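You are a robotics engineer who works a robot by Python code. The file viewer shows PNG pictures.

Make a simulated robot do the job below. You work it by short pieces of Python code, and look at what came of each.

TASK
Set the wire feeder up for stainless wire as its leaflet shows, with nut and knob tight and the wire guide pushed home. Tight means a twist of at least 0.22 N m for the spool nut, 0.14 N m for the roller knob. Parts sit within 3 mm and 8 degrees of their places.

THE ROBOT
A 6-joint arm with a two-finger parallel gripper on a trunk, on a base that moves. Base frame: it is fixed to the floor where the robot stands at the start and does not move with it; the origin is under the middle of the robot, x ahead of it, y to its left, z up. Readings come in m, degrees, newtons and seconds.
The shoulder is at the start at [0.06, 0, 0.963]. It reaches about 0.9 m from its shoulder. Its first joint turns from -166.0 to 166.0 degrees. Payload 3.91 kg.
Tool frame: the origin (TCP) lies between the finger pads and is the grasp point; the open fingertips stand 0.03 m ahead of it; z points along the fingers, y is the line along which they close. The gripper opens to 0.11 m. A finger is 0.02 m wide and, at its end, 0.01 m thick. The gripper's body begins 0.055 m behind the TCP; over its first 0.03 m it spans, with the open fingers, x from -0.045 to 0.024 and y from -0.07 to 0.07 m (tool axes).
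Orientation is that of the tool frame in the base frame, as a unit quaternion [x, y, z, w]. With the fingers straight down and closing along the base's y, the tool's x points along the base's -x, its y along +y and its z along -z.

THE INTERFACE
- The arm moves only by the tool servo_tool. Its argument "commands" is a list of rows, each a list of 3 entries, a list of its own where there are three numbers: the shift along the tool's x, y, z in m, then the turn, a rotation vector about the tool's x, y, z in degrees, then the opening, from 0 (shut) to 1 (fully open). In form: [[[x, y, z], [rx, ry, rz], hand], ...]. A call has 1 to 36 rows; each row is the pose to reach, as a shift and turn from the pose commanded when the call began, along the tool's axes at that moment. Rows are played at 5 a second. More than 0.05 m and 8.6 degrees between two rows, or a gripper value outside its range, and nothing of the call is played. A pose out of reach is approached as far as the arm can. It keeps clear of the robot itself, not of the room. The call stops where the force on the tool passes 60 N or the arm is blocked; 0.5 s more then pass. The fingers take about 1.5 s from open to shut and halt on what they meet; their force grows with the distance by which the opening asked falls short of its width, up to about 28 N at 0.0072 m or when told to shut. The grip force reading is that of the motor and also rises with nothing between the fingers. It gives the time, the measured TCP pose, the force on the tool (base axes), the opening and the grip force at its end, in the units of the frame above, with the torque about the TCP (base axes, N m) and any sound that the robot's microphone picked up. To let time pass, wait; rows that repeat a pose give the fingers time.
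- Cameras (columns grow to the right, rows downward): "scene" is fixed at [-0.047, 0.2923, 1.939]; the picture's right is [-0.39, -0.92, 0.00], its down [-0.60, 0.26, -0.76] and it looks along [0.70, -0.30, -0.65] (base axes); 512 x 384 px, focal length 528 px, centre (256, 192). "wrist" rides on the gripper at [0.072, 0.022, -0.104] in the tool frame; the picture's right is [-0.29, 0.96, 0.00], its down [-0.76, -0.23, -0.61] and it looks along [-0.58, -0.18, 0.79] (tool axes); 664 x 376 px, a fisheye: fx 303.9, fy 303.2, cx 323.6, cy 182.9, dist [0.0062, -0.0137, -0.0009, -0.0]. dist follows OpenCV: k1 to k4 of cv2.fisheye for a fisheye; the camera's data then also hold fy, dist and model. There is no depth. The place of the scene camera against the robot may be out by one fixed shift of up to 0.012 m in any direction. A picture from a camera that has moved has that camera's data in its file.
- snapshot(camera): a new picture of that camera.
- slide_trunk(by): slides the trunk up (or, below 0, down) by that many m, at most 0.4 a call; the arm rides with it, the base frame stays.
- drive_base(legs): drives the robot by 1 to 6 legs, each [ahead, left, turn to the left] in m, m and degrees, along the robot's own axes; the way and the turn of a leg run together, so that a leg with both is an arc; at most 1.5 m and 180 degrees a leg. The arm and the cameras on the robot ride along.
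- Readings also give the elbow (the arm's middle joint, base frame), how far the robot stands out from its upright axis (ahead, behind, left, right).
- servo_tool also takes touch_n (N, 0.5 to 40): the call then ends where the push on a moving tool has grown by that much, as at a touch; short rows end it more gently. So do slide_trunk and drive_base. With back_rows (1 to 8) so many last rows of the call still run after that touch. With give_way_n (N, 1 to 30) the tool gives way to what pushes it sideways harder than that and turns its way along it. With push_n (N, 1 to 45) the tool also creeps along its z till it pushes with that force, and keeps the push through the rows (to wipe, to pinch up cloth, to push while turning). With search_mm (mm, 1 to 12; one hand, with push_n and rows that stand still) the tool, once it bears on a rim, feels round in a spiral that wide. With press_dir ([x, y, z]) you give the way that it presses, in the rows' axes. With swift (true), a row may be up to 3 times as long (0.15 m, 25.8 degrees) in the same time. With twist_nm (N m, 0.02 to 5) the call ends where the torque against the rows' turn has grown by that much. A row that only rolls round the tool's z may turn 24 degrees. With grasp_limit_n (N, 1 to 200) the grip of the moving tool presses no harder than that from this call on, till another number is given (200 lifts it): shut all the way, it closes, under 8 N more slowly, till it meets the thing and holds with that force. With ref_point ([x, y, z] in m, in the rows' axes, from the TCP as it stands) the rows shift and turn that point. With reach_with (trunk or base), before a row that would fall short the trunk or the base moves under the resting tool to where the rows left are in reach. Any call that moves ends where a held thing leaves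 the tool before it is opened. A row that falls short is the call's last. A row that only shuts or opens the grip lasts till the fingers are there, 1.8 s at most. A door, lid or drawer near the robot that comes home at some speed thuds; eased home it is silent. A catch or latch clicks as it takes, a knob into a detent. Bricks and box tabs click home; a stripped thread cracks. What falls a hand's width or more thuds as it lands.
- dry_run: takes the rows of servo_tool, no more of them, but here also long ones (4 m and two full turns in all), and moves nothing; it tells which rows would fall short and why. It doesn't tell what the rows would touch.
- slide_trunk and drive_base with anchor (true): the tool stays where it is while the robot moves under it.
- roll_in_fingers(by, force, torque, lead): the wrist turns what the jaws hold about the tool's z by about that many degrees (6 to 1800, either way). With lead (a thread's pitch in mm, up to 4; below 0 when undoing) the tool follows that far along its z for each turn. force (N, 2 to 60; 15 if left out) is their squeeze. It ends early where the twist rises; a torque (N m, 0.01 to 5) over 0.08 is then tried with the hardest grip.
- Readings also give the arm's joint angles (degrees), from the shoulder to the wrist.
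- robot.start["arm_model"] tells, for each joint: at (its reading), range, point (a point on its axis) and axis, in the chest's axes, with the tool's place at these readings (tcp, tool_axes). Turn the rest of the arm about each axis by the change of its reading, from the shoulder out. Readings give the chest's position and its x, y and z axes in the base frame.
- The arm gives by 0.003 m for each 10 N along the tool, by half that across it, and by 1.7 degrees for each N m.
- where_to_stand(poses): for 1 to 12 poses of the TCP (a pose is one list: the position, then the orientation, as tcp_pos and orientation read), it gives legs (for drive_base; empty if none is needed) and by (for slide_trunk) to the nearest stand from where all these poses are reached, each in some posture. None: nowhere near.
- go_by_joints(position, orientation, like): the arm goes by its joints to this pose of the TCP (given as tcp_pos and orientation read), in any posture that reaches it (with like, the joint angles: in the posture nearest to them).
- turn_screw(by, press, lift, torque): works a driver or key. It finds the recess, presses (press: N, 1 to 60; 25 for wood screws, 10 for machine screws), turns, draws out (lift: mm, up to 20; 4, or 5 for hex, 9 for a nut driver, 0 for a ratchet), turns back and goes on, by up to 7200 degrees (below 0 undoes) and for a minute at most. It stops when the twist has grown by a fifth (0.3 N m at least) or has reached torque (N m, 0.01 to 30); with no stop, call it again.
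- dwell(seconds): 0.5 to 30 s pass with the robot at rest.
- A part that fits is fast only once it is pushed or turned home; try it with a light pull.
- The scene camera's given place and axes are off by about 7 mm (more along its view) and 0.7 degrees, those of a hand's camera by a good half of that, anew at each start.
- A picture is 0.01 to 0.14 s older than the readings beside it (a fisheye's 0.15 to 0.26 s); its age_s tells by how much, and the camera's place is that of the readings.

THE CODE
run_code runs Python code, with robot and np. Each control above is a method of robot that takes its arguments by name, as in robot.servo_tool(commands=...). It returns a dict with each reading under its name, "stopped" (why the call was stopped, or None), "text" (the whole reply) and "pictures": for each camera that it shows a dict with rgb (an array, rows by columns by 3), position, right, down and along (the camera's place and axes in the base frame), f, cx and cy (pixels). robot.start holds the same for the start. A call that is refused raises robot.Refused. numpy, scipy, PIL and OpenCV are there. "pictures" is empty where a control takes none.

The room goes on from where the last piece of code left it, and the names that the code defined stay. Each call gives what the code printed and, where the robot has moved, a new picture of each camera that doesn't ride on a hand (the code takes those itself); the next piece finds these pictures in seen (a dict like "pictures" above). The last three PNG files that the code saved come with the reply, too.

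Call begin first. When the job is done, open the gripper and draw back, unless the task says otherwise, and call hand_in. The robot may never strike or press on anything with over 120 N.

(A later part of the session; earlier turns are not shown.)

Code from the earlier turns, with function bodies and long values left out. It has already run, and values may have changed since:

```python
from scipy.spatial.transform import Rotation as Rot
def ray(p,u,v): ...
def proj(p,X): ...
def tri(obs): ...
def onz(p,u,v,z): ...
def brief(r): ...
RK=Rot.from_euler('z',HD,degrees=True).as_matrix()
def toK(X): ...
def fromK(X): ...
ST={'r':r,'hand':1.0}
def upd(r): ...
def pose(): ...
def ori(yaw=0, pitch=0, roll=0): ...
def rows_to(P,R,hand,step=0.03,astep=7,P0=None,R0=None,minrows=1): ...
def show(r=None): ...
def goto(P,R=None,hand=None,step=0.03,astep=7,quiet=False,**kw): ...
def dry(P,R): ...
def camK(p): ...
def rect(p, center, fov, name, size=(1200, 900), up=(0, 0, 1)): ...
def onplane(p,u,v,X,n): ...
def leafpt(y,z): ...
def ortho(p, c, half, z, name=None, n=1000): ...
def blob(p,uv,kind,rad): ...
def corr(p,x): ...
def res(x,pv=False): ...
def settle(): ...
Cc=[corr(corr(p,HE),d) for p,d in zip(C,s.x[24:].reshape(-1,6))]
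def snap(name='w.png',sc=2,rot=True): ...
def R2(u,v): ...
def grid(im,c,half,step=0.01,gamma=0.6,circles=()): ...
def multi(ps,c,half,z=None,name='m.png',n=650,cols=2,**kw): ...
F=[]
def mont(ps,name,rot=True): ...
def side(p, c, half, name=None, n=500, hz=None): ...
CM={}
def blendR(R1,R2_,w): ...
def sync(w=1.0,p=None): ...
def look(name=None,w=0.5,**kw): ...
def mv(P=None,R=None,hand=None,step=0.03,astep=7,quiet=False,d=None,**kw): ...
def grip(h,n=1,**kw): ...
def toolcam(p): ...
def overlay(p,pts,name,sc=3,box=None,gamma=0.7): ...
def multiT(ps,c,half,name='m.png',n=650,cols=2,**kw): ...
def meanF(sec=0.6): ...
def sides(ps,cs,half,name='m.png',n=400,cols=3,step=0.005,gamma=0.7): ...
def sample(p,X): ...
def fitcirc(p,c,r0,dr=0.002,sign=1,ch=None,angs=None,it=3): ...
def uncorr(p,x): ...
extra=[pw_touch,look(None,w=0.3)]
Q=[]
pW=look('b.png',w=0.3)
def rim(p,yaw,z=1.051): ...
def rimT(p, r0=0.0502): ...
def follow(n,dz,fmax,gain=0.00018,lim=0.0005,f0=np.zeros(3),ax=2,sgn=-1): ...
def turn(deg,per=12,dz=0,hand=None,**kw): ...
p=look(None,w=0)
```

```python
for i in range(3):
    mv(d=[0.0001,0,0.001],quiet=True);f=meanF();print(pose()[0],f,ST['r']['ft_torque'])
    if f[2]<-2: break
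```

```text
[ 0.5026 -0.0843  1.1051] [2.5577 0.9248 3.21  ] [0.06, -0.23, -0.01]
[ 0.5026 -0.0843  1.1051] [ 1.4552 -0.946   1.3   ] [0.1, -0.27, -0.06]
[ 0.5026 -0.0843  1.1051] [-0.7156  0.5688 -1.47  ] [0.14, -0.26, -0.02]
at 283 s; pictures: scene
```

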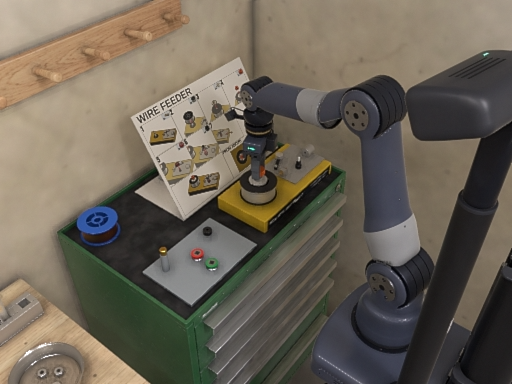

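```python
mv(d=[0,0,-0.0006],quiet=True)
grip(0.38)
turn(-160,per=20)
p=look(None,w=0);print(p['Pc'],p['P'],rimT(p))
c,r_,e=fitcirc(toolcam(p),[0,0,0.013],0.0043,0.003,ch=(1,0,0));print(c,r_)
```

```text
P [ 0.5034 -0.0857  1.1059] ypr [-159.7   -0.2   -0.1] F [-0.3  0.4 -1. ] T [ 0.01 -0.02 -0.02] w 0.0414 g 0.1 q [11.0, 26.2, 0.0, 77.9, 0.2, 75.9, 148.6] stop None t 284.0
   >> mean force: [-0.37, -0.26, -0.72] | joints allow a turn about the tool's z of: [20.0, -320.0]
P [ 0.5028 -0.0846  1.1047] ypr [ 0.1 -0.2  0.3] F [-0.5 -0.3  0.3] T [-0.04  0.    0.03] w 0.0414 g 0.1 q [11.0, 26.2, 0.0, 77.9, 0.3, 76.0, -11.2] stop None t 286.2
   >> joints allow a turn about the tool's z of: [180.0, -160.0]
[ 0.5038 -0.0858  1.1048] [ 0.5028 -0.0849  1.1051] (array([-0.0002, -0.0008,  0.0535]), np.float64(0.0001238268456192973))
[ 0.0008 -0.0001  0.013 ] 0.004208992272375401
at 287 s; pictures: scene
```

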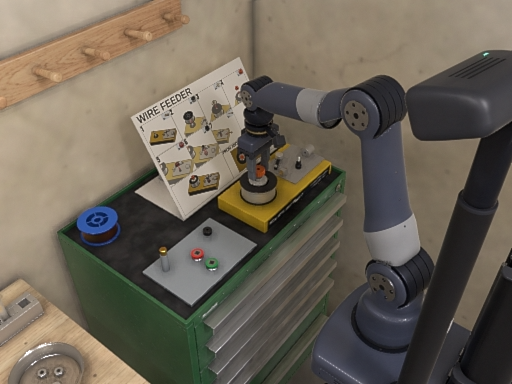

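```python
mv(d=[-0.0004,-0.0001,0],R=ori(0,0),quiet=True)
r=upd(robot.roll_in_fingers(by=720,force=12,torque=0.08,lead=1.25));sync();show();print(r['text'])
p=look('a.png',w=0);print(p['Pc'],p['P'],rimT(p))
c,r_,e=fitcirc(toolcam(p),[0,0,0.013],0.0043,0.003,ch=(1,0,0));print(c,r_)
```

```text
P [ 0.5027 -0.0854  1.1037] ypr [ 0.1  0.3 -0.1] F [-0.5  0.1  0.9] T [0.01 0.02 0.03] w 0.0515 g 0.0 q [11.0, 26.2, 0.0, 78.4, 0.1, 75.1, -11.1] stop None t 337.2
   >> mean force: [-0.44, 0.18, -0.26] | fingers rolled: 720.0 | strokes: 6
clock: 337.2
tcp_pos: [0.9413, -0.1592, 1.1037]
orientation: [-0.246, 0.969, 0.0, 0.003]
force: [-0.5, -0.1, 0.9]
mean force: [-0.44, 0.18, -0.26]
ft_torque: [0.0, 0.02, 0.03]
width: 0.0515
grasp_force: 0.0
joint angles: [11.0, 26.2, 0.0, 78.4, 0.1, 75.1, -11.1]
elbow: [0.6401, -0.2538, 1.4215]
trunk travel left (down, up): [-0.522, 0.068]
robot x, y, heading: [0.4585, -0.3231, 28.4]
stands out: [0.55, 0.296, 0.296, 0.296]
chest position: [0.4573, -0.3225, 1.0816]
chest axes: [[0.8803, 0.4744, -0.0007], [-0.4744, 0.8803, -0.0003], [0.0005, 0.0005, 1.0]]
fingers rolled: 720.0
strokes: 6
[ 0.5054 -0.0862  1.102 ] [ 0.5027 -0.0854  1.1037] (array([ 0.0004, -0.0001,  0.0509]), np.float64(0.0001338396169816014))
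[0.001  0.0004 0.013 ] 0.004222604004411378
at 338 s; pictures: scene, a.png
```

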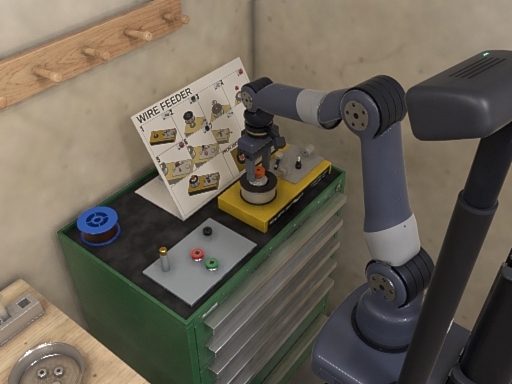

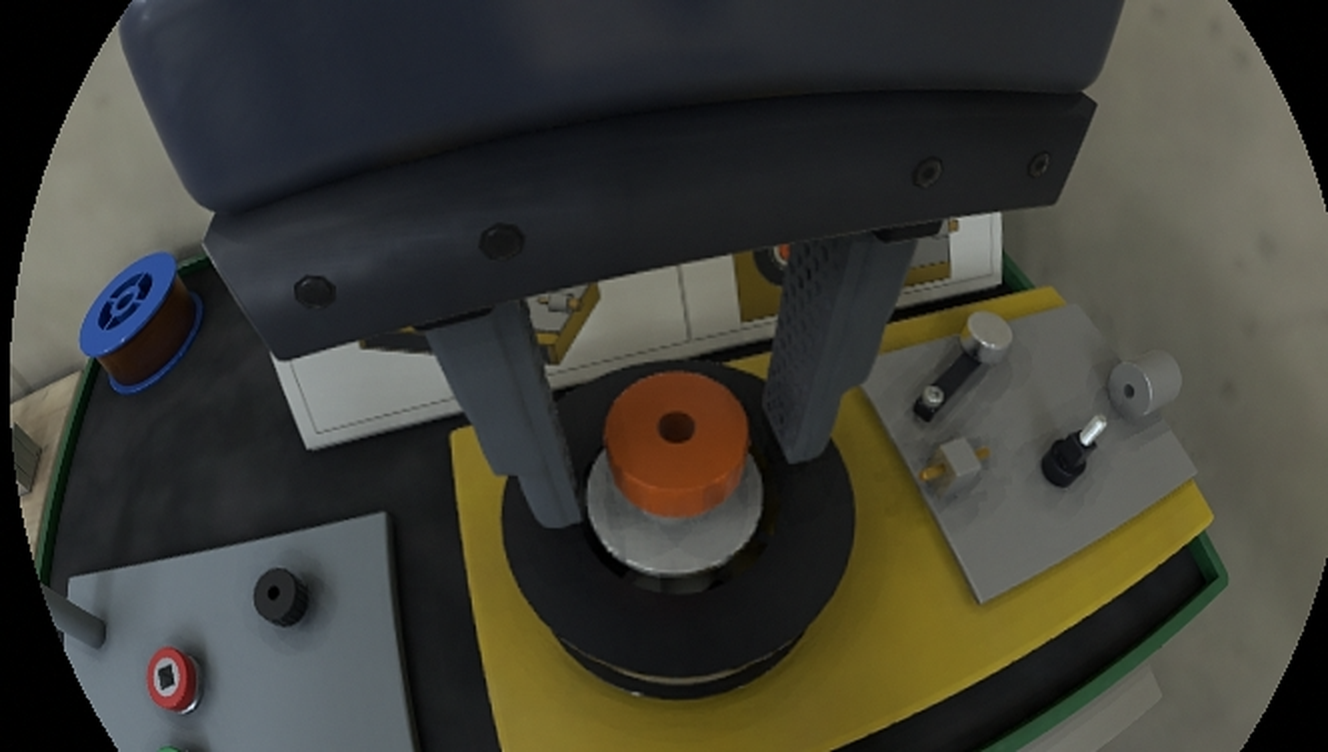

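```python
r=upd(robot.roll_in_fingers(by=1080,force=12,torque=0.08,lead=1.25));sync();show()
p=look('a.png',w=0);print(p['Pc'],p['P'],rimT(p))
c,r_,e=fitcirc(toolcam(p),[0,0,0.013],0.0043,0.003,ch=(1,0,0));print(c,r_)
```

```text
P [ 0.5032 -0.0857  1.1016] ypr [12.6  0.8  0.4] F [-0.3  0.3  0.9] T [-0.02  0.02 -0.02] w 0.0515 g 0.1 q [11.2, 26.1, 0.0, 78.8, 0.7, 74.6, -24.0] stop the twist at the wrist rose to the torque asked for t 383.1
   >> mean force: [-0.28, 0.07, -0.44] | fingers rolled: 524.0 | strokes: 6 | stopped: the twist at the wrist rose to the torque asked for
[ 0.5033 -0.0879  1.101 ] [ 0.5032 -0.0857  1.1016] (array([ 0.0003, -0.0003,  0.0499]), np.float64(0.0001386870493998854))
[0.0012 0.0005 0.013 ] 0.004200672110564113
at 384 s; pictures: scene, a.png
```

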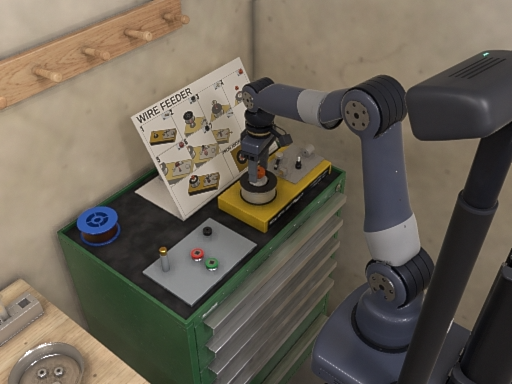

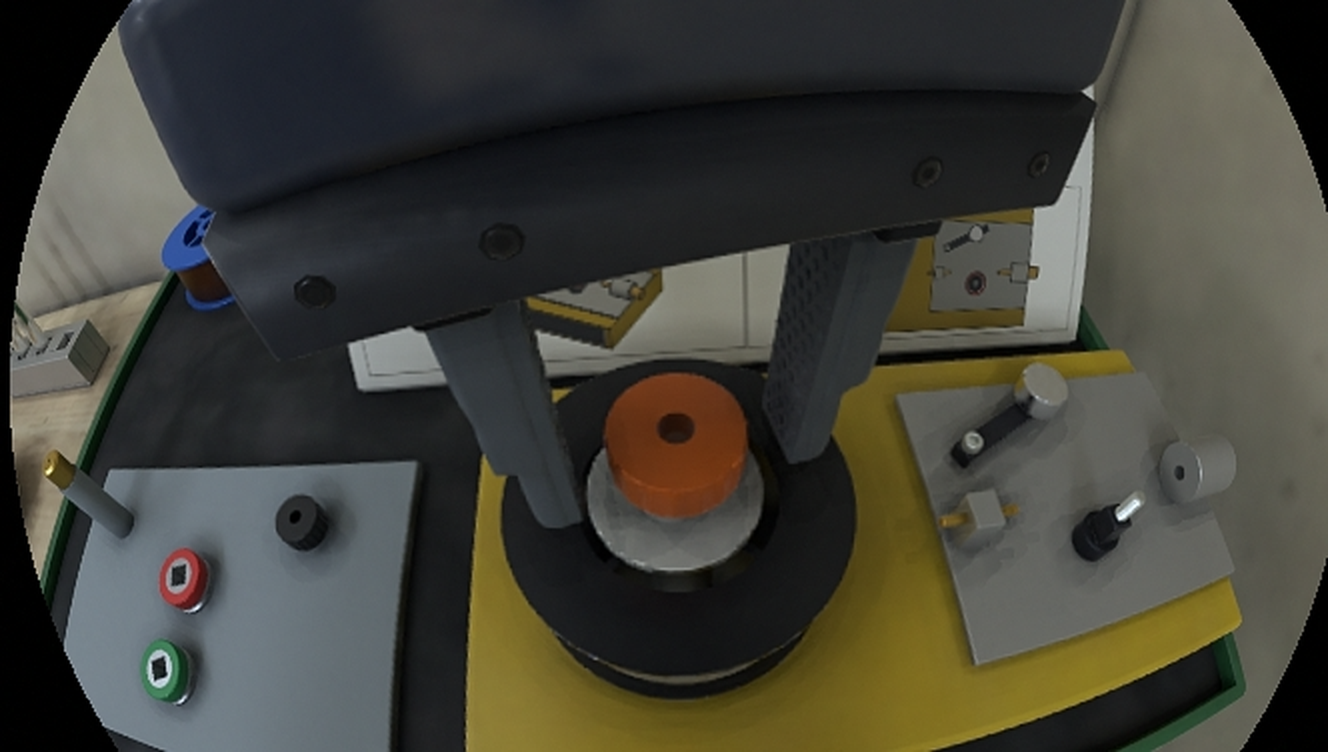

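```python
def meanT(n=6):
    T=[];Fs=[]
    for i in range(n):
        r=upd(robot.servo_tool(commands=[[[0,0,0],[0,0,0],float(ST['hand'])]]))
        T.append(r['ft_torque']);Fs.append(r['force'])
        if 'sound' in r['text'] or 'heard' in r['text']: print(r['text'])
    return np.mean(T,0)@RK,np.mean(Fs,0)@RK
ST['hand']=0.45
mv(d=[0.0,0.0001,0],R=ori(30,0),quiet=True)
p=look(None,w=0);c,r_,e=fitcirc(toolcam(p),[0,0,0.013],0.0043,0.003,ch=(1,0,0));print(c,r_,rimT(p));show()
T0,F0=meanT(10);print(T0,F0)
grip(0.0,grasp_limit_n=200)
print(meanT())
def tighten(target,T0,stepdeg=3,nmax=20):
    for i in range(nmax):
        rows=[[[0,0,0],[0,0,stepdeg/2],0.0],[[0,0,0],[0,0,stepdeg],0.0]]
        r=upd(robot.servo_tool(commands=rows));CM['R']=CM['R']@Rot.from_rotvec([0,0,stepdeg],degrees=True).as_matrix()
        ex=[l for l in r['text'].split('\n') if 'sound' in l or 'crack' in l or 'click' in l]
        T,F_=meanT(5);T=T-T0
        print(i,'q7',ST['r']['joint angles'][-1],'T',np.round(T,3),'F',np.round(F_,1),'w',ST['r']['width'],ex)
        if T[2]>=target or ex: break
tighten(0.2,T0,3,12)
```

```text
[0.0005 0.0004 0.013 ] 0.004208484715053793 (array([-0.0006,  0.0001,  0.0493]), np.float64(0.00015027976456008507))
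P [ 0.5031 -0.0856  1.1005] ypr [29.8 -0.   0. ] F [-0.9 -0.1  0.1] T [-0.01 -0.    0.03] w 0.0491 g 0.0 q [11.0, 26.5, 0.0, 78.3, 0.0, 75.3, -40.9] stop None t 385.1
   >> mean force: [-0.01, -0.03, 0.02]
[-0.0065 -0.0078 -0.007 ] [-0.0259 -0.111   0.17  ]
P [ 0.5028 -0.0853  1.1001] ypr [29.8 -0.   0.2] F [-0.9 -1.8  0.2] T [0.   0.02 0.  ] w 0.031 g 28.0 q [10.9, 26.5, 0.0, 78.4, 0.0, 75.4, -40.8] stop None t 388.9
   >> mean force: [-0.64, -0.47, 0.22] | joints allow a turn about the tool's z of: [210.0, -130.0]
(array([ 0.0554, -0.0167,  0.0317]), array([-2.062 , -1.7461, -0.4167]))
0 q7 -38.0 T [0.269 0.141 0.047] F [0.6 0.8 0.3] w 0.0308 []
1 q7 -35.0 T [0.237 0.106 0.065] F [0.5 0.6 0.2] w 0.0308 []
2 q7 -32.0 T [0.027 0.033 0.061] F [ 0.   1.4 -0.3] w 0.0308 []
3 q7 -28.7 T [0.201 0.082 0.051] F [-2.1 -1.1 -0.3] w 0.0308 []
4 q7 -26.0 T [0.07  0.058 0.083] F [-2.6 -0.9  0. ] w 0.0308 []
5 q7 -22.9 T [0.068 0.02  0.081] F [-3.  -0.2  0.1] w 0.0308 []
6 q7 -20.0 T [0.189 0.093 0.089] F [ 1.2  0.8 -0.2] w 0.0308 []
7 q7 -17.0 T [ 0.043 -0.     0.089] F [0.  1.2 0.2] w 0.0308 []
8 q7 -14.0 T [0.037 0.014 0.083] F [-0.3  1.7 -0.1] w 0.0308 []
9 q7 -11.1 T [ 0.018 -0.01   0.085] F [ 0.1  1.3 -0.2] w 0.0308 []
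10 q7 -8.2 T [ 0.033 -0.015  0.115] F [ 0.2  1.7 -0. ] w 0.0308 []
11 q7 -4.9 T [0.032 0.001 0.103] F [-0.5  1.6  0.6] w 0.0308 []
at 416 s; pictures: scene
```

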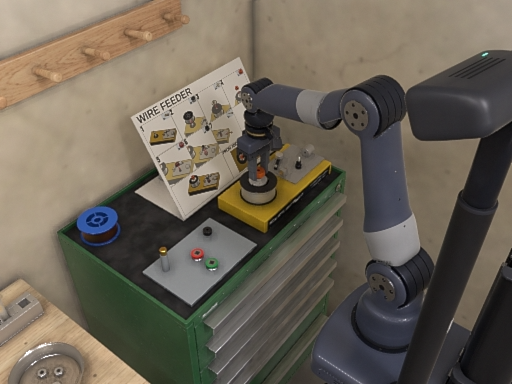

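```python
tighten(0.27,T0,6,22)
```

```text
0 q7 0.7 T [ 0.006 -0.015  0.093] F [-0.1  1.4  0.2] w 0.0308 []
1 q7 6.8 T [ 0.02  -0.013  0.125] F [-0.2  1.8  0. ] w 0.0308 []
2 q7 12.9 T [ 0.012 -0.02   0.107] F [-0.3  1.7  0.1] w 0.0308 []
3 q7 18.8 T [ 0.015 -0.019  0.105] F [-0.4  1.1  0.1] w 0.0308 []
4 q7 25.0 T [ 0.031 -0.023  0.141] F [-0.   1.3 -0.4] w 0.0308 []
5 q7 30.8 T [ 0.039 -0.037  0.137] F [ 0.   1.7 -0. ] w 0.0308 []
6 q7 36.8 T [0.025 0.    0.149] F [-0.   1.5  0.3] w 0.0308 []
7 q7 42.7 T [ 0.024 -0.011  0.143] F [ 0.4  1.5 -0.1] w 0.0308 []
8 q7 49.1 T [ 0.024 -0.022  0.153] F [-0.5  1.6 -0.3] w 0.0308 []
9 q7 54.7 T [ 0.013 -0.03   0.183] F [-1.5  3.5 -0.2] w 0.0308 []
10 q7 60.8 T [ 0.027 -0.017  0.183] F [-1.8  3.2 -0.1] w 0.0308 []
11 q7 67.1 T [ 0.01  -0.015  0.199] F [-0.3  1.6 -0.1] w 0.0308 []
12 q7 72.9 T [ 0.008 -0.007  0.193] F [ 0.   1.4 -0.4] w 0.0308 []
13 q7 79.1 T [ 0.003 -0.02   0.211] F [-0.4  1.1  0.5] w 0.0308 []
14 q7 85.0 T [0.011 0.003 0.229] F [0.1 1.4 0.2] w 0.0308 []
15 q7 90.8 T [-0.013 -0.05   0.251] F [1.6 2.7 0.1] w 0.0308 []
16 q7 96.9 T [-0.009 -0.016  0.275] F [2.  2.3 0.1] w 0.0308 []
at 453 s; pictures: scene
```

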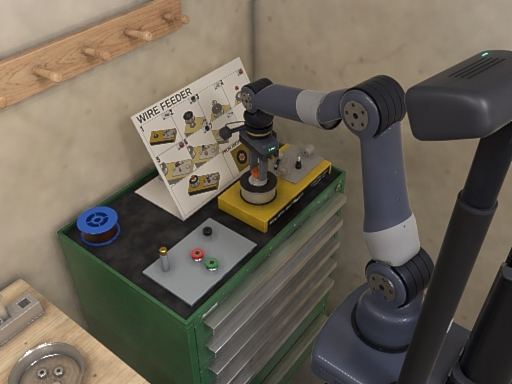

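```python
tighten(0.305,T0,4,5)
print(meanT(12))
grip(0.5)
print(meanT(8))
mv(d=[0,0,0.04],step=0.01,quiet=True)
mv(R=ori(0,0),astep=8,quiet=True);p=look('a.png',w=1);show()
```

```text
0 q7 101.0 T [ 0.024 -0.002  0.273] F [ 0.2  1.  -0.1] w 0.0308 []
1 q7 104.8 T [ 0.034 -0.025  0.285] F [0.1 1.3 0.1] w 0.0308 []
2 q7 108.9 T [ 0.018 -0.021  0.265] F [-0.5  1.7 -0.1] w 0.0308 []
3 q7 112.8 T [ 0.037 -0.032  0.223] F [ 2.   2.4 -0.1] w 0.0308 []
4 q7 116.7 T [-0.002 -0.049  0.303] F [ 1.8  3.  -0.3] w 0.0312 []
(array([-0.0201, -0.0564,  0.1867]), array([ 2.0778,  3.0543, -0.1333]))
P [ 0.5026 -0.0845  1.1022] ypr [-128.5   -0.2    0.1] F [-0.8  0.3 -0.2] T [-0.   -0.01  0.04] w 0.0548 g 0.1 q [11.0, 26.3, 0.0, 78.5, 0.1, 75.0, 117.3] stop None t 469.4
   >> mean force: [0.18, 1.08, -1.21] | joints allow a turn about the tool's z of: [50.0, -290.0]
(array([ 0.0069, -0.0108,  0.0037]), array([ 0.2375,  0.2553, -0.025 ]))
P [ 0.5033 -0.0856  1.1408] ypr [-0.3 -0.1 -0.3] F [ 0.4  0.3 -0.9] T [0.02 0.01 0.  ] w 0.0548 g 0.0 q [10.8, 24.5, 0.0, 73.9, -0.3, 81.6, -10.6] stop None t 478.0
   >> mean force: [0.04, 0.2, 0.07]
at 478 s; pictures: scene, a.png
```

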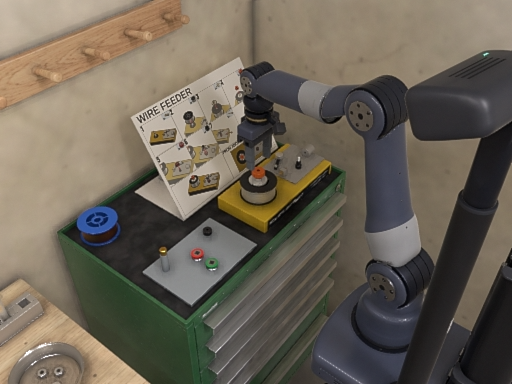

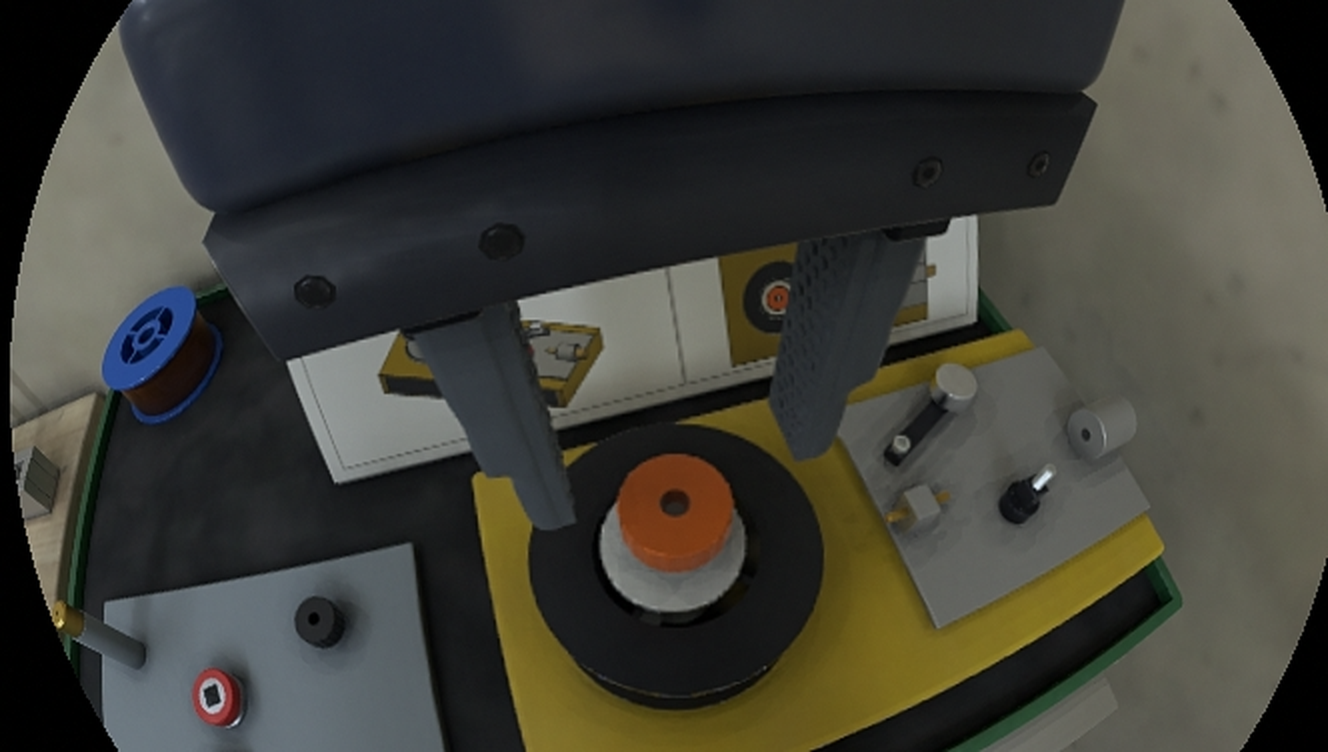

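```python
pN=p
mv(R=ori(90,0),astep=8,quiet=True);pN2=look(None,w=0.5)
multi([pW,pN,Q[0],pN2],np.array([0.5048,-0.0861,1.053]),0.04,n=600,gamma=0.45)
```

```text
at 481 s; pictures: scene, m.png
```

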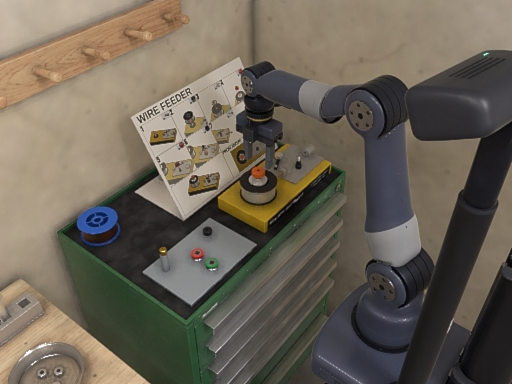

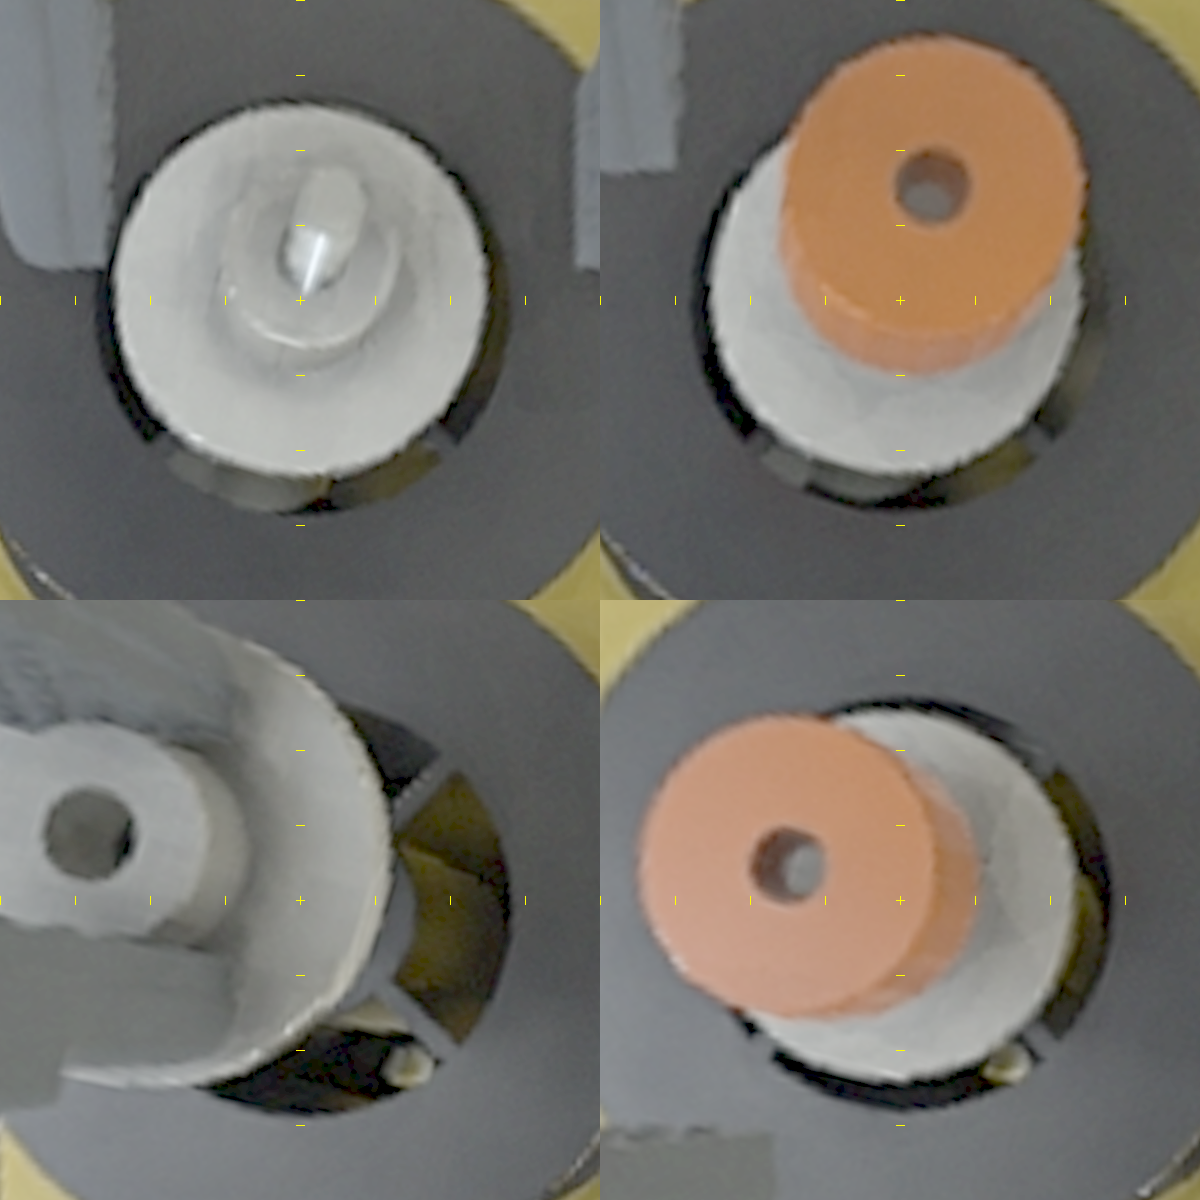

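```python
mv(R=ori(0,0),astep=8,quiet=True)
mv([0.5031,-0.0855,1.1005],ori(0,0),step=0.008,quiet=True)
p=look(None,w=0);c,r_,e=fitcirc(toolcam(p),[0,0,0.013],0.0043,0.003,ch=(1,0,0));print(c,r_,rimT(p))
mv(d=[-(c[0]-0.0003),c[1],0],quiet=True)
grip(0.0)
for i in range(7):
    r=upd(robot.servo_tool(commands=[[[0,0,0],[0,0,1.5],0.0]]));CM['R']=CM['R']@Rot.from_rotvec([0,0,1.5],degrees=True).as_matrix()
    t=[r['ft_torque'][2]]+[upd(robot.servo_tool(commands=[[[0,0,0],[0,0,0],0.0]]))['ft_torque'][2] for k in range(3)]
    print(r['joint angles'][-1],t,r['width'])
    if np.mean(t)>0.29: break
grip(0.5)
mv(d=[0,0,0.045],step=0.01,quiet=True)
```

```text
[0.0004 0.0004 0.013 ] 0.004197432202679693 (array([-0.0012, -0.0002,  0.05  ]), np.float64(0.00016889804758251498))
P [ 0.5021 -0.0845  1.101 ] ypr [ 0.2  0.1 -0.1] F [-0.8 -2.7  0.8] T [ 0.09 -0.08 -0.02] w 0.0321 g 28.1 q [10.9, 26.1, 0.0, 78.8, 0.0, 74.9, -11.1] stop None t 487.3
   >> mean force: [0.54, -0.02, 0.03] | joints allow a turn about the tool's z of: [180.0, -160.0]
-10.5 [0.43, 0.37, 0.3, 0.27] 0.0319
P [ 0.5027 -0.0835  1.1012] ypr [-1.3  0.1 -0.1] F [0.2 0.7 0.7] T [-0.   -0.01  0.03] w 0.0549 g 0.1 q [10.8, 26.1, 0.0, 78.7, -0.1, 75.0, -9.5] stop None t 489.4
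   >> mean force: [0.62, -0.88, 0.42] | joints allow a turn about the tool's z of: [180.0, -160.0]
at 491 s; pictures: scene
```

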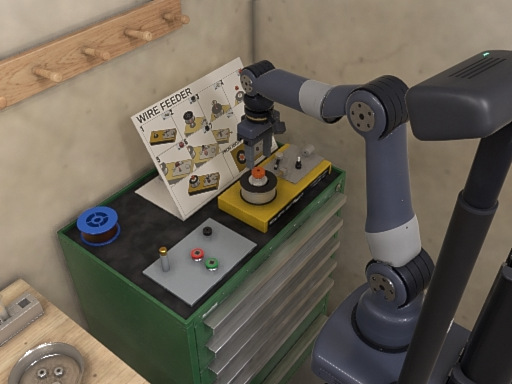

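```python
mv([0.4856,-0.2457,1.15],ori(0,0),quiet=True)
mv([0.4856,-0.2457,1.083],step=0.015,quiet=True)
G=[]
for yaw in (0,80,160,40,-45,-100):
    if yaw==160: yaw=135
    mv(R=ori(yaw,0),astep=8,quiet=True);G.append(look(None,w=0.3))
mont(G,'a.png');show()
multi(G,np.array([0.4856,-0.2457,1.045]),0.015,n=430,cols=3,step=0.002,circles=(0.003,),gamma=0.6,name='b.png')
multi(G,np.array([0.4856,-0.2457,1.031]),0.015,n=430,cols=3,step=0.002,circles=(0.003,),gamma=0.45,name='c.png')
```

```text
P [ 0.4856 -0.2452  1.0842] ypr [-100.     0.3    0.2] F [ 0.2  0.1 -0.1] T [ 0.01 -0.   -0.02] w 0.0549 g 0.2 q [29.7, 33.0, 0.0, 71.7, -0.3, 75.2, 70.3] stop None t 509.4
   >> mean force: [-0.12, 0.3, 0.08]
at 509 s; pictures: scene, a.png, b.png, c.png
```

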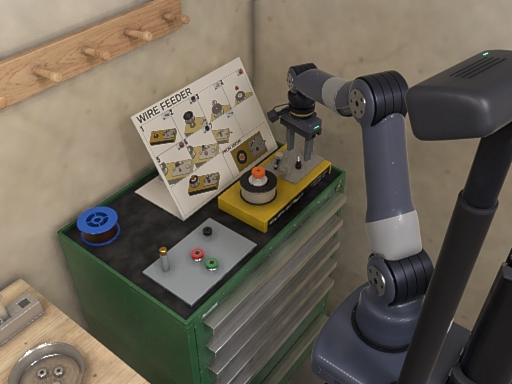

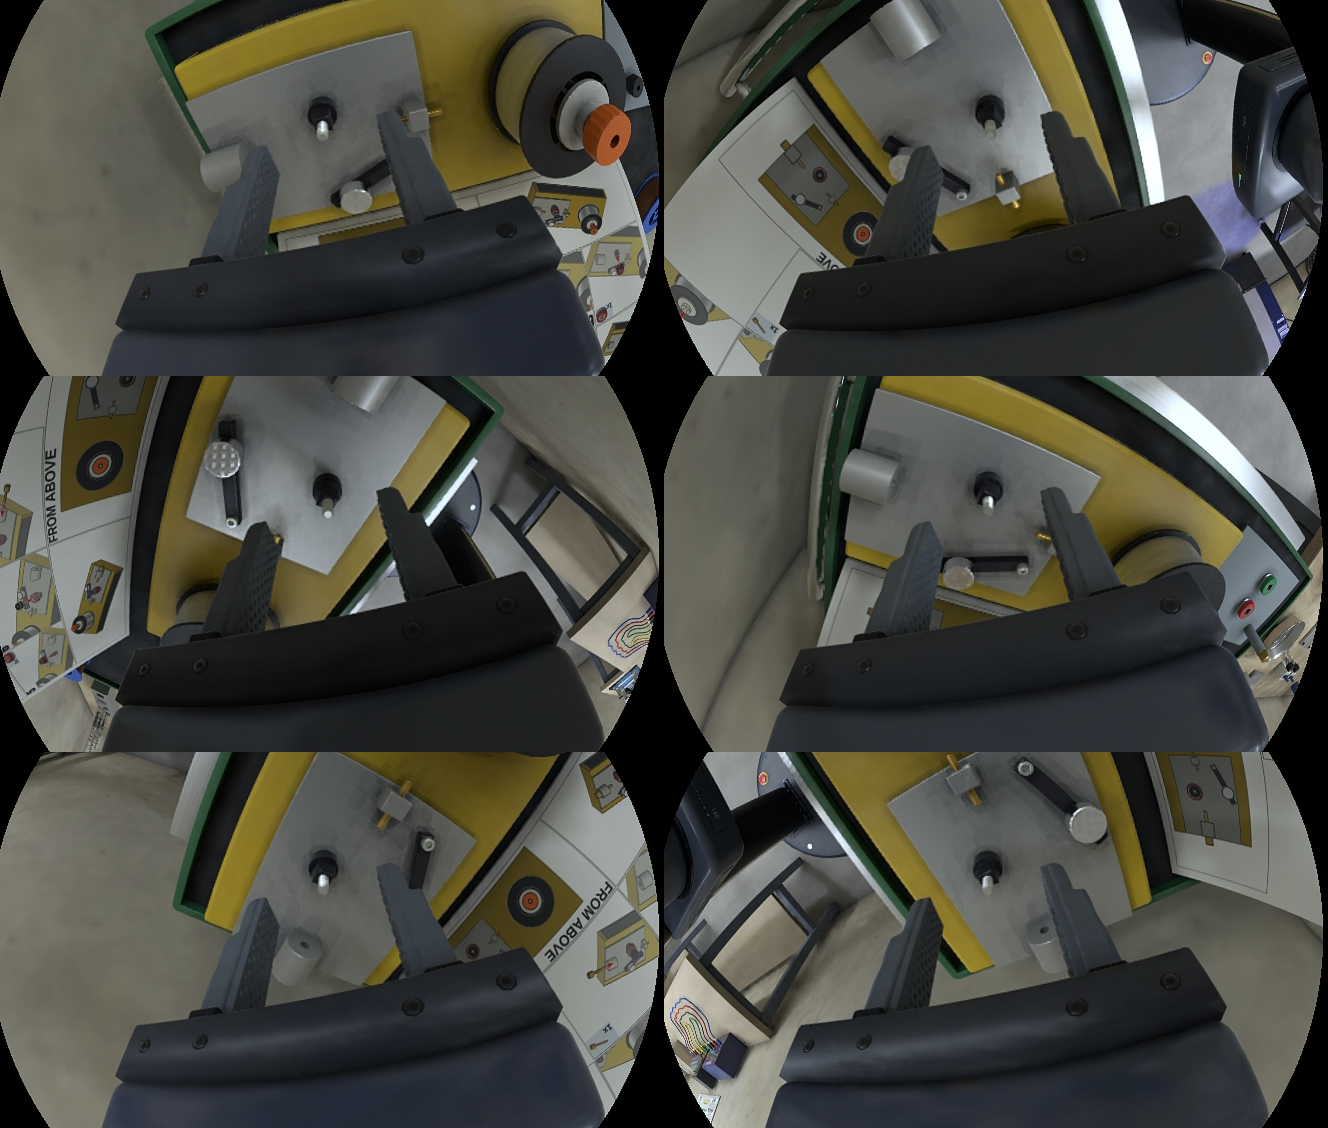

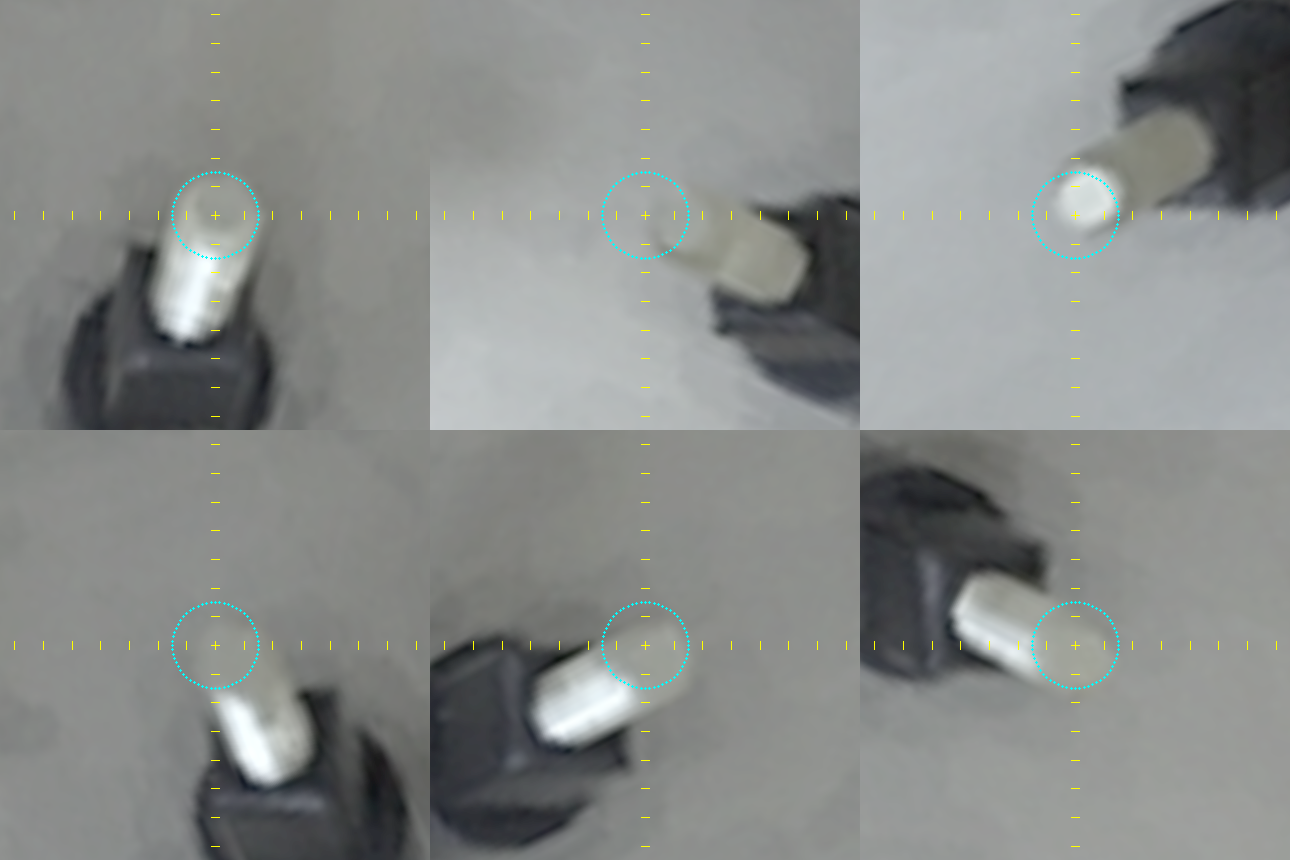

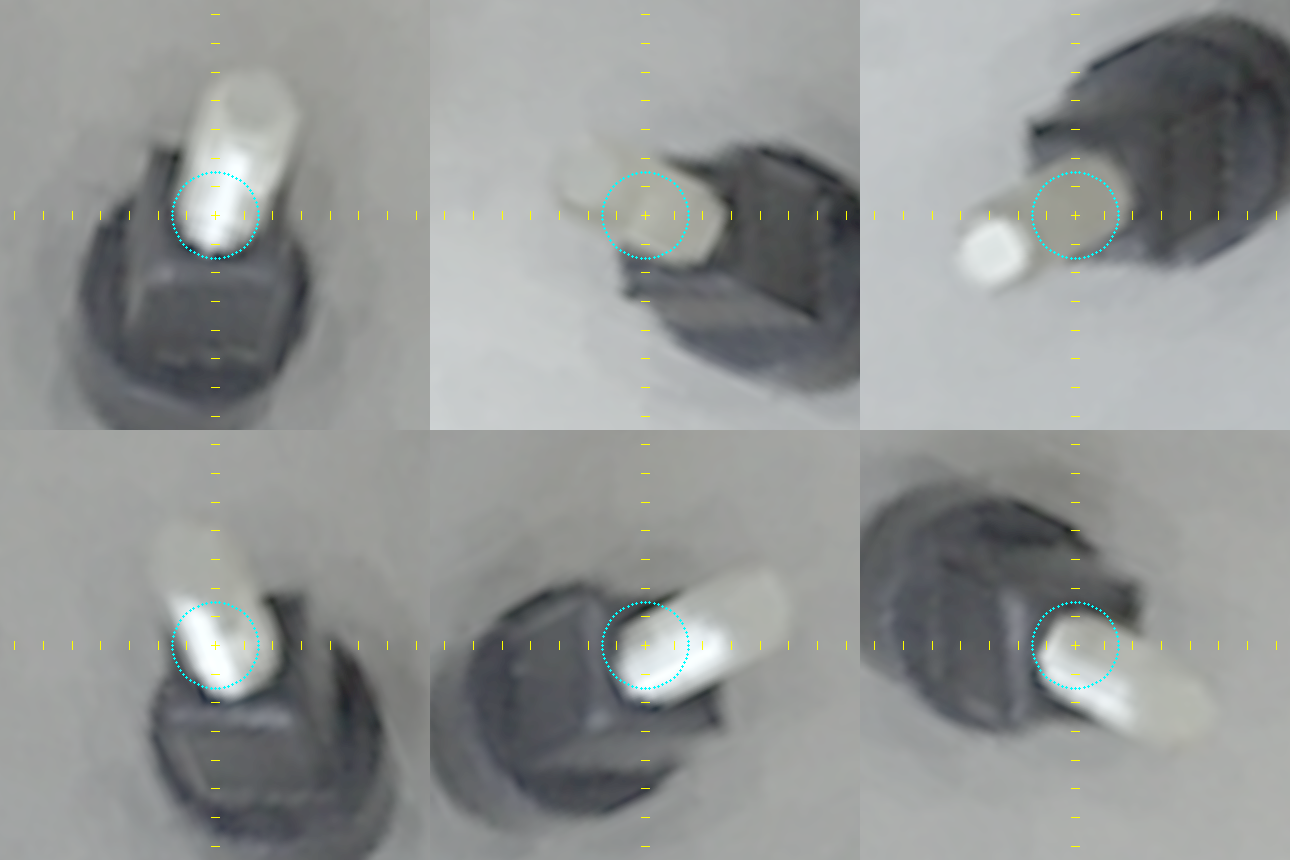

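```python
SH=np.array([0.4856,-0.2461,1.045])
multi([G[1],G[4],G[5],F[5]],np.array([0.505,-0.255,1.025]),0.08,n=640,gamma=0.7,name='b.png')
mv(d=[0,0,0.07],step=0.02,quiet=True)
mv(R=ori(12,0),astep=8,quiet=True)
mv([0.502,0.156,1.15],ori(12,0),hand=0.42,quiet=True)
mv([0.502,0.156,1.025],step=0.02,quiet=True);p=look('a.png',w=0.8);show()
c,r_,e=fitcirc(p,[0.5026,0.1562,0.982],0.0095,0.003,ch=(1,-1,0));print(c,r_,e,c-p['Pc'])
multi([p]+[extra[4],extra[1],Cc[10]],c,0.012,n=500,step=0.002,circles=(r_,),gamma=0.7,name='c.png')
pR=p
```

```text
P [0.5003 0.1574 1.0263] ypr [12.1  0.1 -0. ] F [-0.9  0.4 -0.9] T [ 0.   -0.04  0.02] w 0.0461 g 0.0 q [-19.5, 33.5, 0.0, 81.7, 0.0, 64.7, 7.3] stop None t 520.2
   >> mean force: [-0.04, -0.2, -0.38]
[0.5022 0.1558 0.982 ] 0.009453859203301091 0.00013600252070681933 [ 0.0009  0.0003 -0.0446]
at 520 s; pictures: scene, b.png, a.png, c.png
```

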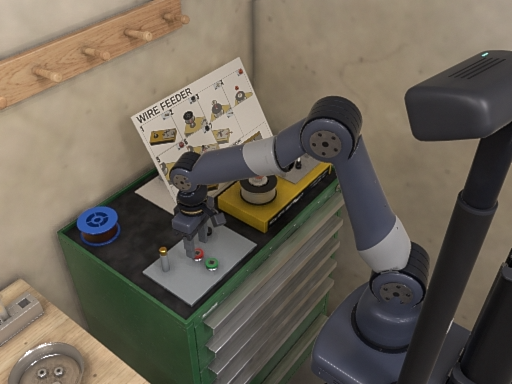

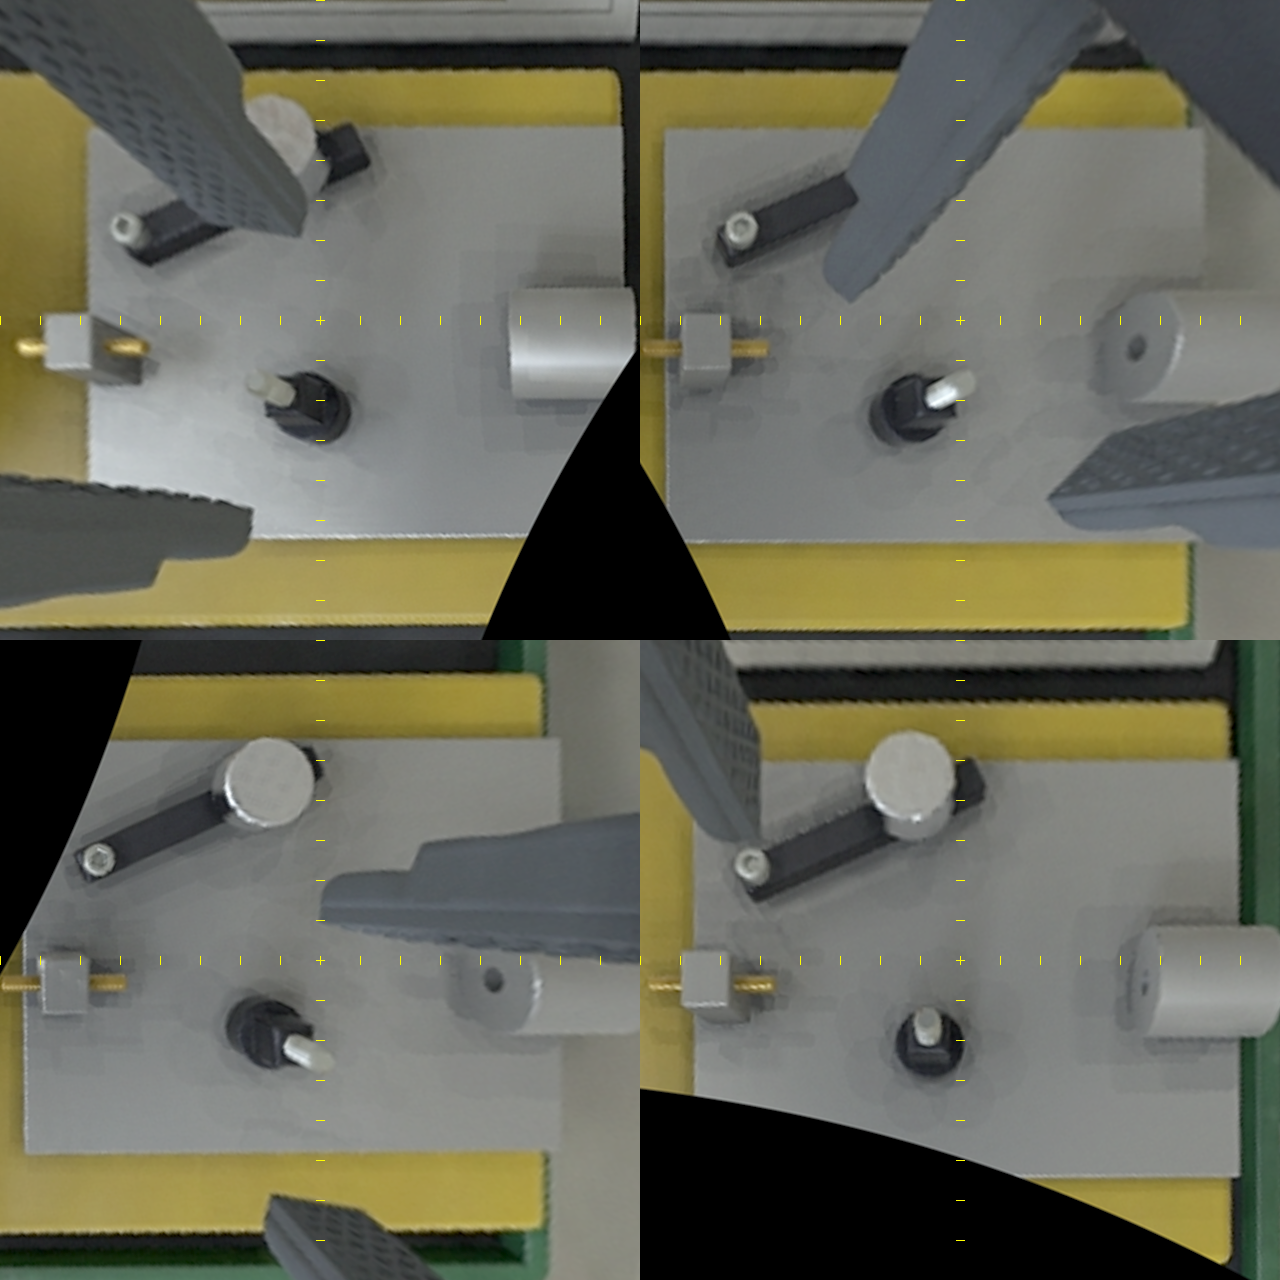

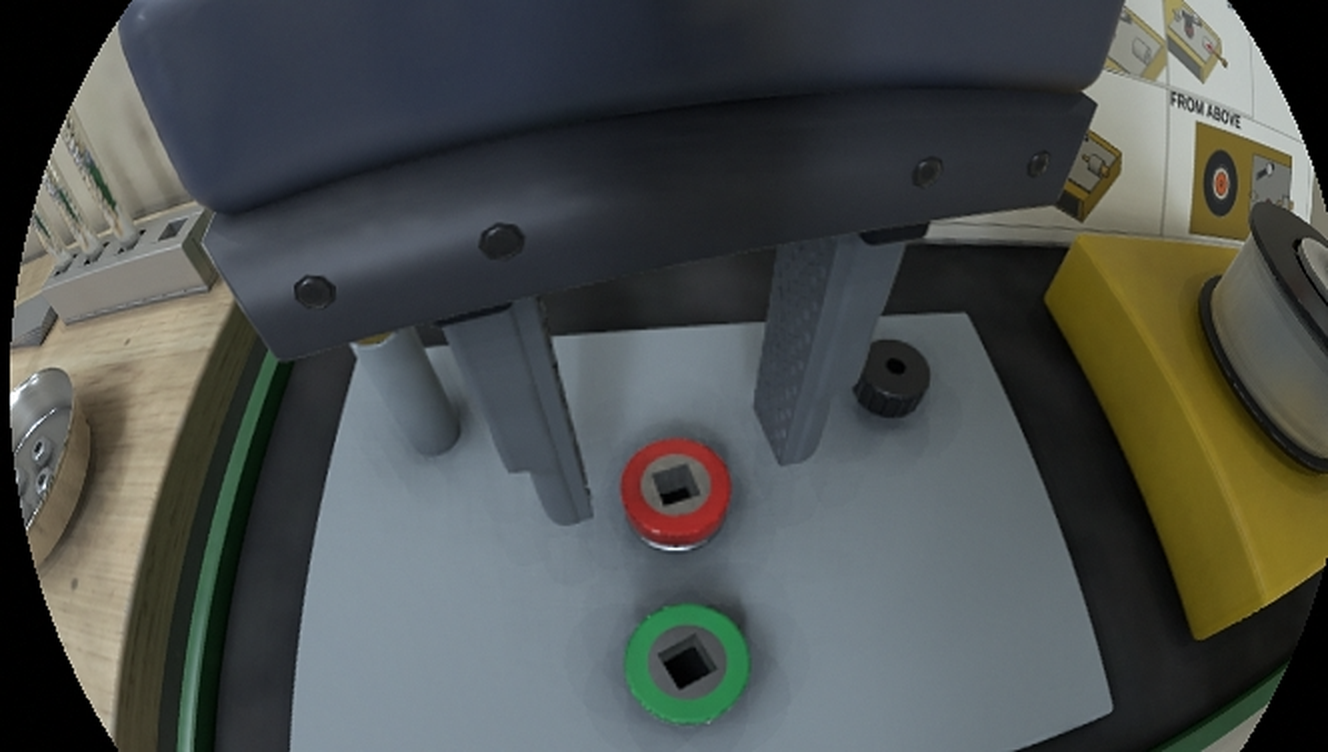

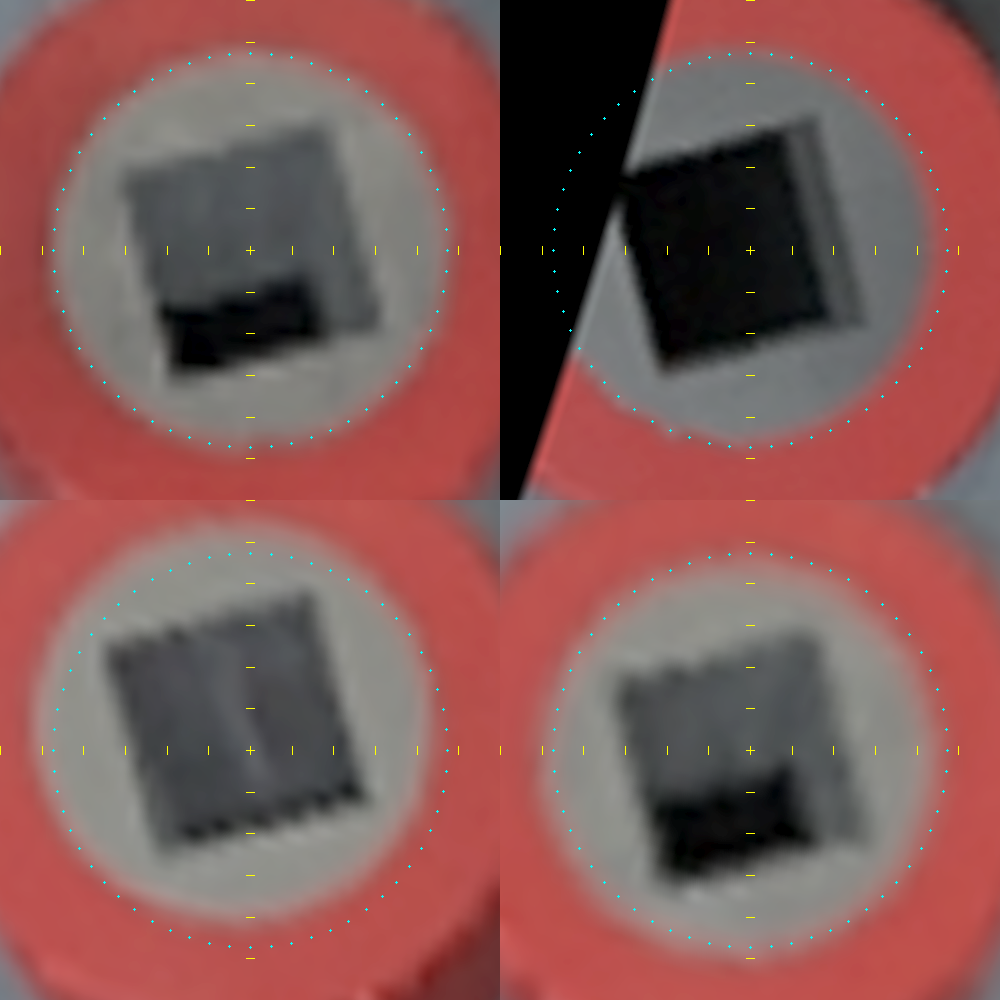

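```python
mv(d=[0.0009,0.0003,0],R=ori(14,0),quiet=True)
mv(d=[0,0,-0.02],step=0.006,touch_n=3,quiet=True)
mv(d=[0,0,-0.015],step=0.002,touch_n=2.5)
p=look(None,w=0.7);print(p['Pc'],p['P'])
c,r_,e=fitcirc(toolcam(p),[0,0,0.016],0.0095,0.003,ch=(1,-1,0));print(c,r_,e)
dK=CM['R']@np.array([c[0],c[1],0])
mv(d=[dK[0],dK[1],0.002],R=ori(14,0),quiet=True)
grip(0.0,grasp_limit_n=20)
mv(d=[0,0,0.03],step=0.008,quiet=True)
p=look('a.png',w=0.3);show()
c,r_,e=fitcirc(toolcam(p),[0,0,0.018],0.0095,0.003,ch=(1,-1,0));print(c,r_,e)
multiT([p],c,0.012,n=700,cols=1,step=0.002,circles=(r_,),gamma=0.7)
```

```text
P [0.5013 0.158  0.9981] ypr [13.9  0.1 -0. ] F [-0.1 -0.6 -0.7] T [0.03 0.02 0.01] w 0.0461 g 0.0 q [-19.5, 36.1, 0.0, 83.1, 0.0, 60.8, 5.5] stop stopped in row 6: the force on the tool changed by as much as was asked; the commanded pose now lies on the row's line, as far along as the tool got t 523.7
   >> joints allow a turn about the tool's z of: [160.0, -170.0] | stopped in row 6: the force on the tool changed by as much as was asked; the commanded pose now lies on the row's line, as far along as the tool got
[0.5023 0.1563 0.9981] [0.5013 0.1581 0.9981]
[0.0005 0.0004 0.016 ] 0.009412579464378242 8.164025319592431e-05
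P [0.5007 0.1572 1.0007] ypr [13.9 -0.3 -0.2] F [-0.   0.4 -0.4] T [ 0.03 -0.01 -0.01] w 0.0288 g 16.3 q [-19.6, 36.0, 0.0, 83.0, -0.2, 61.2, 5.7] stop None t 526.2
   >> mean force: [0.02, 0.0, -0.16] | joints allow a turn about the tool's z of: [160.0, -170.0]
P [0.5005 0.1582 1.0291] ypr [13.9 -0.3 -0.2] F [ 0.6  1.1 -0.3] T [-0.   -0.04 -0.01] w 0.0288 g 16.1 q [-19.6, 33.5, 0.0, 81.0, -0.2, 65.7, 5.7] stop None t 527.9
   >> mean force: [-0.3, 0.04, -0.92]
[-0.     -0.0003  0.018 ] 0.009535349658723548 6.0541610235372544e-05
at 528 s; pictures: scene, a.png, m.png
```

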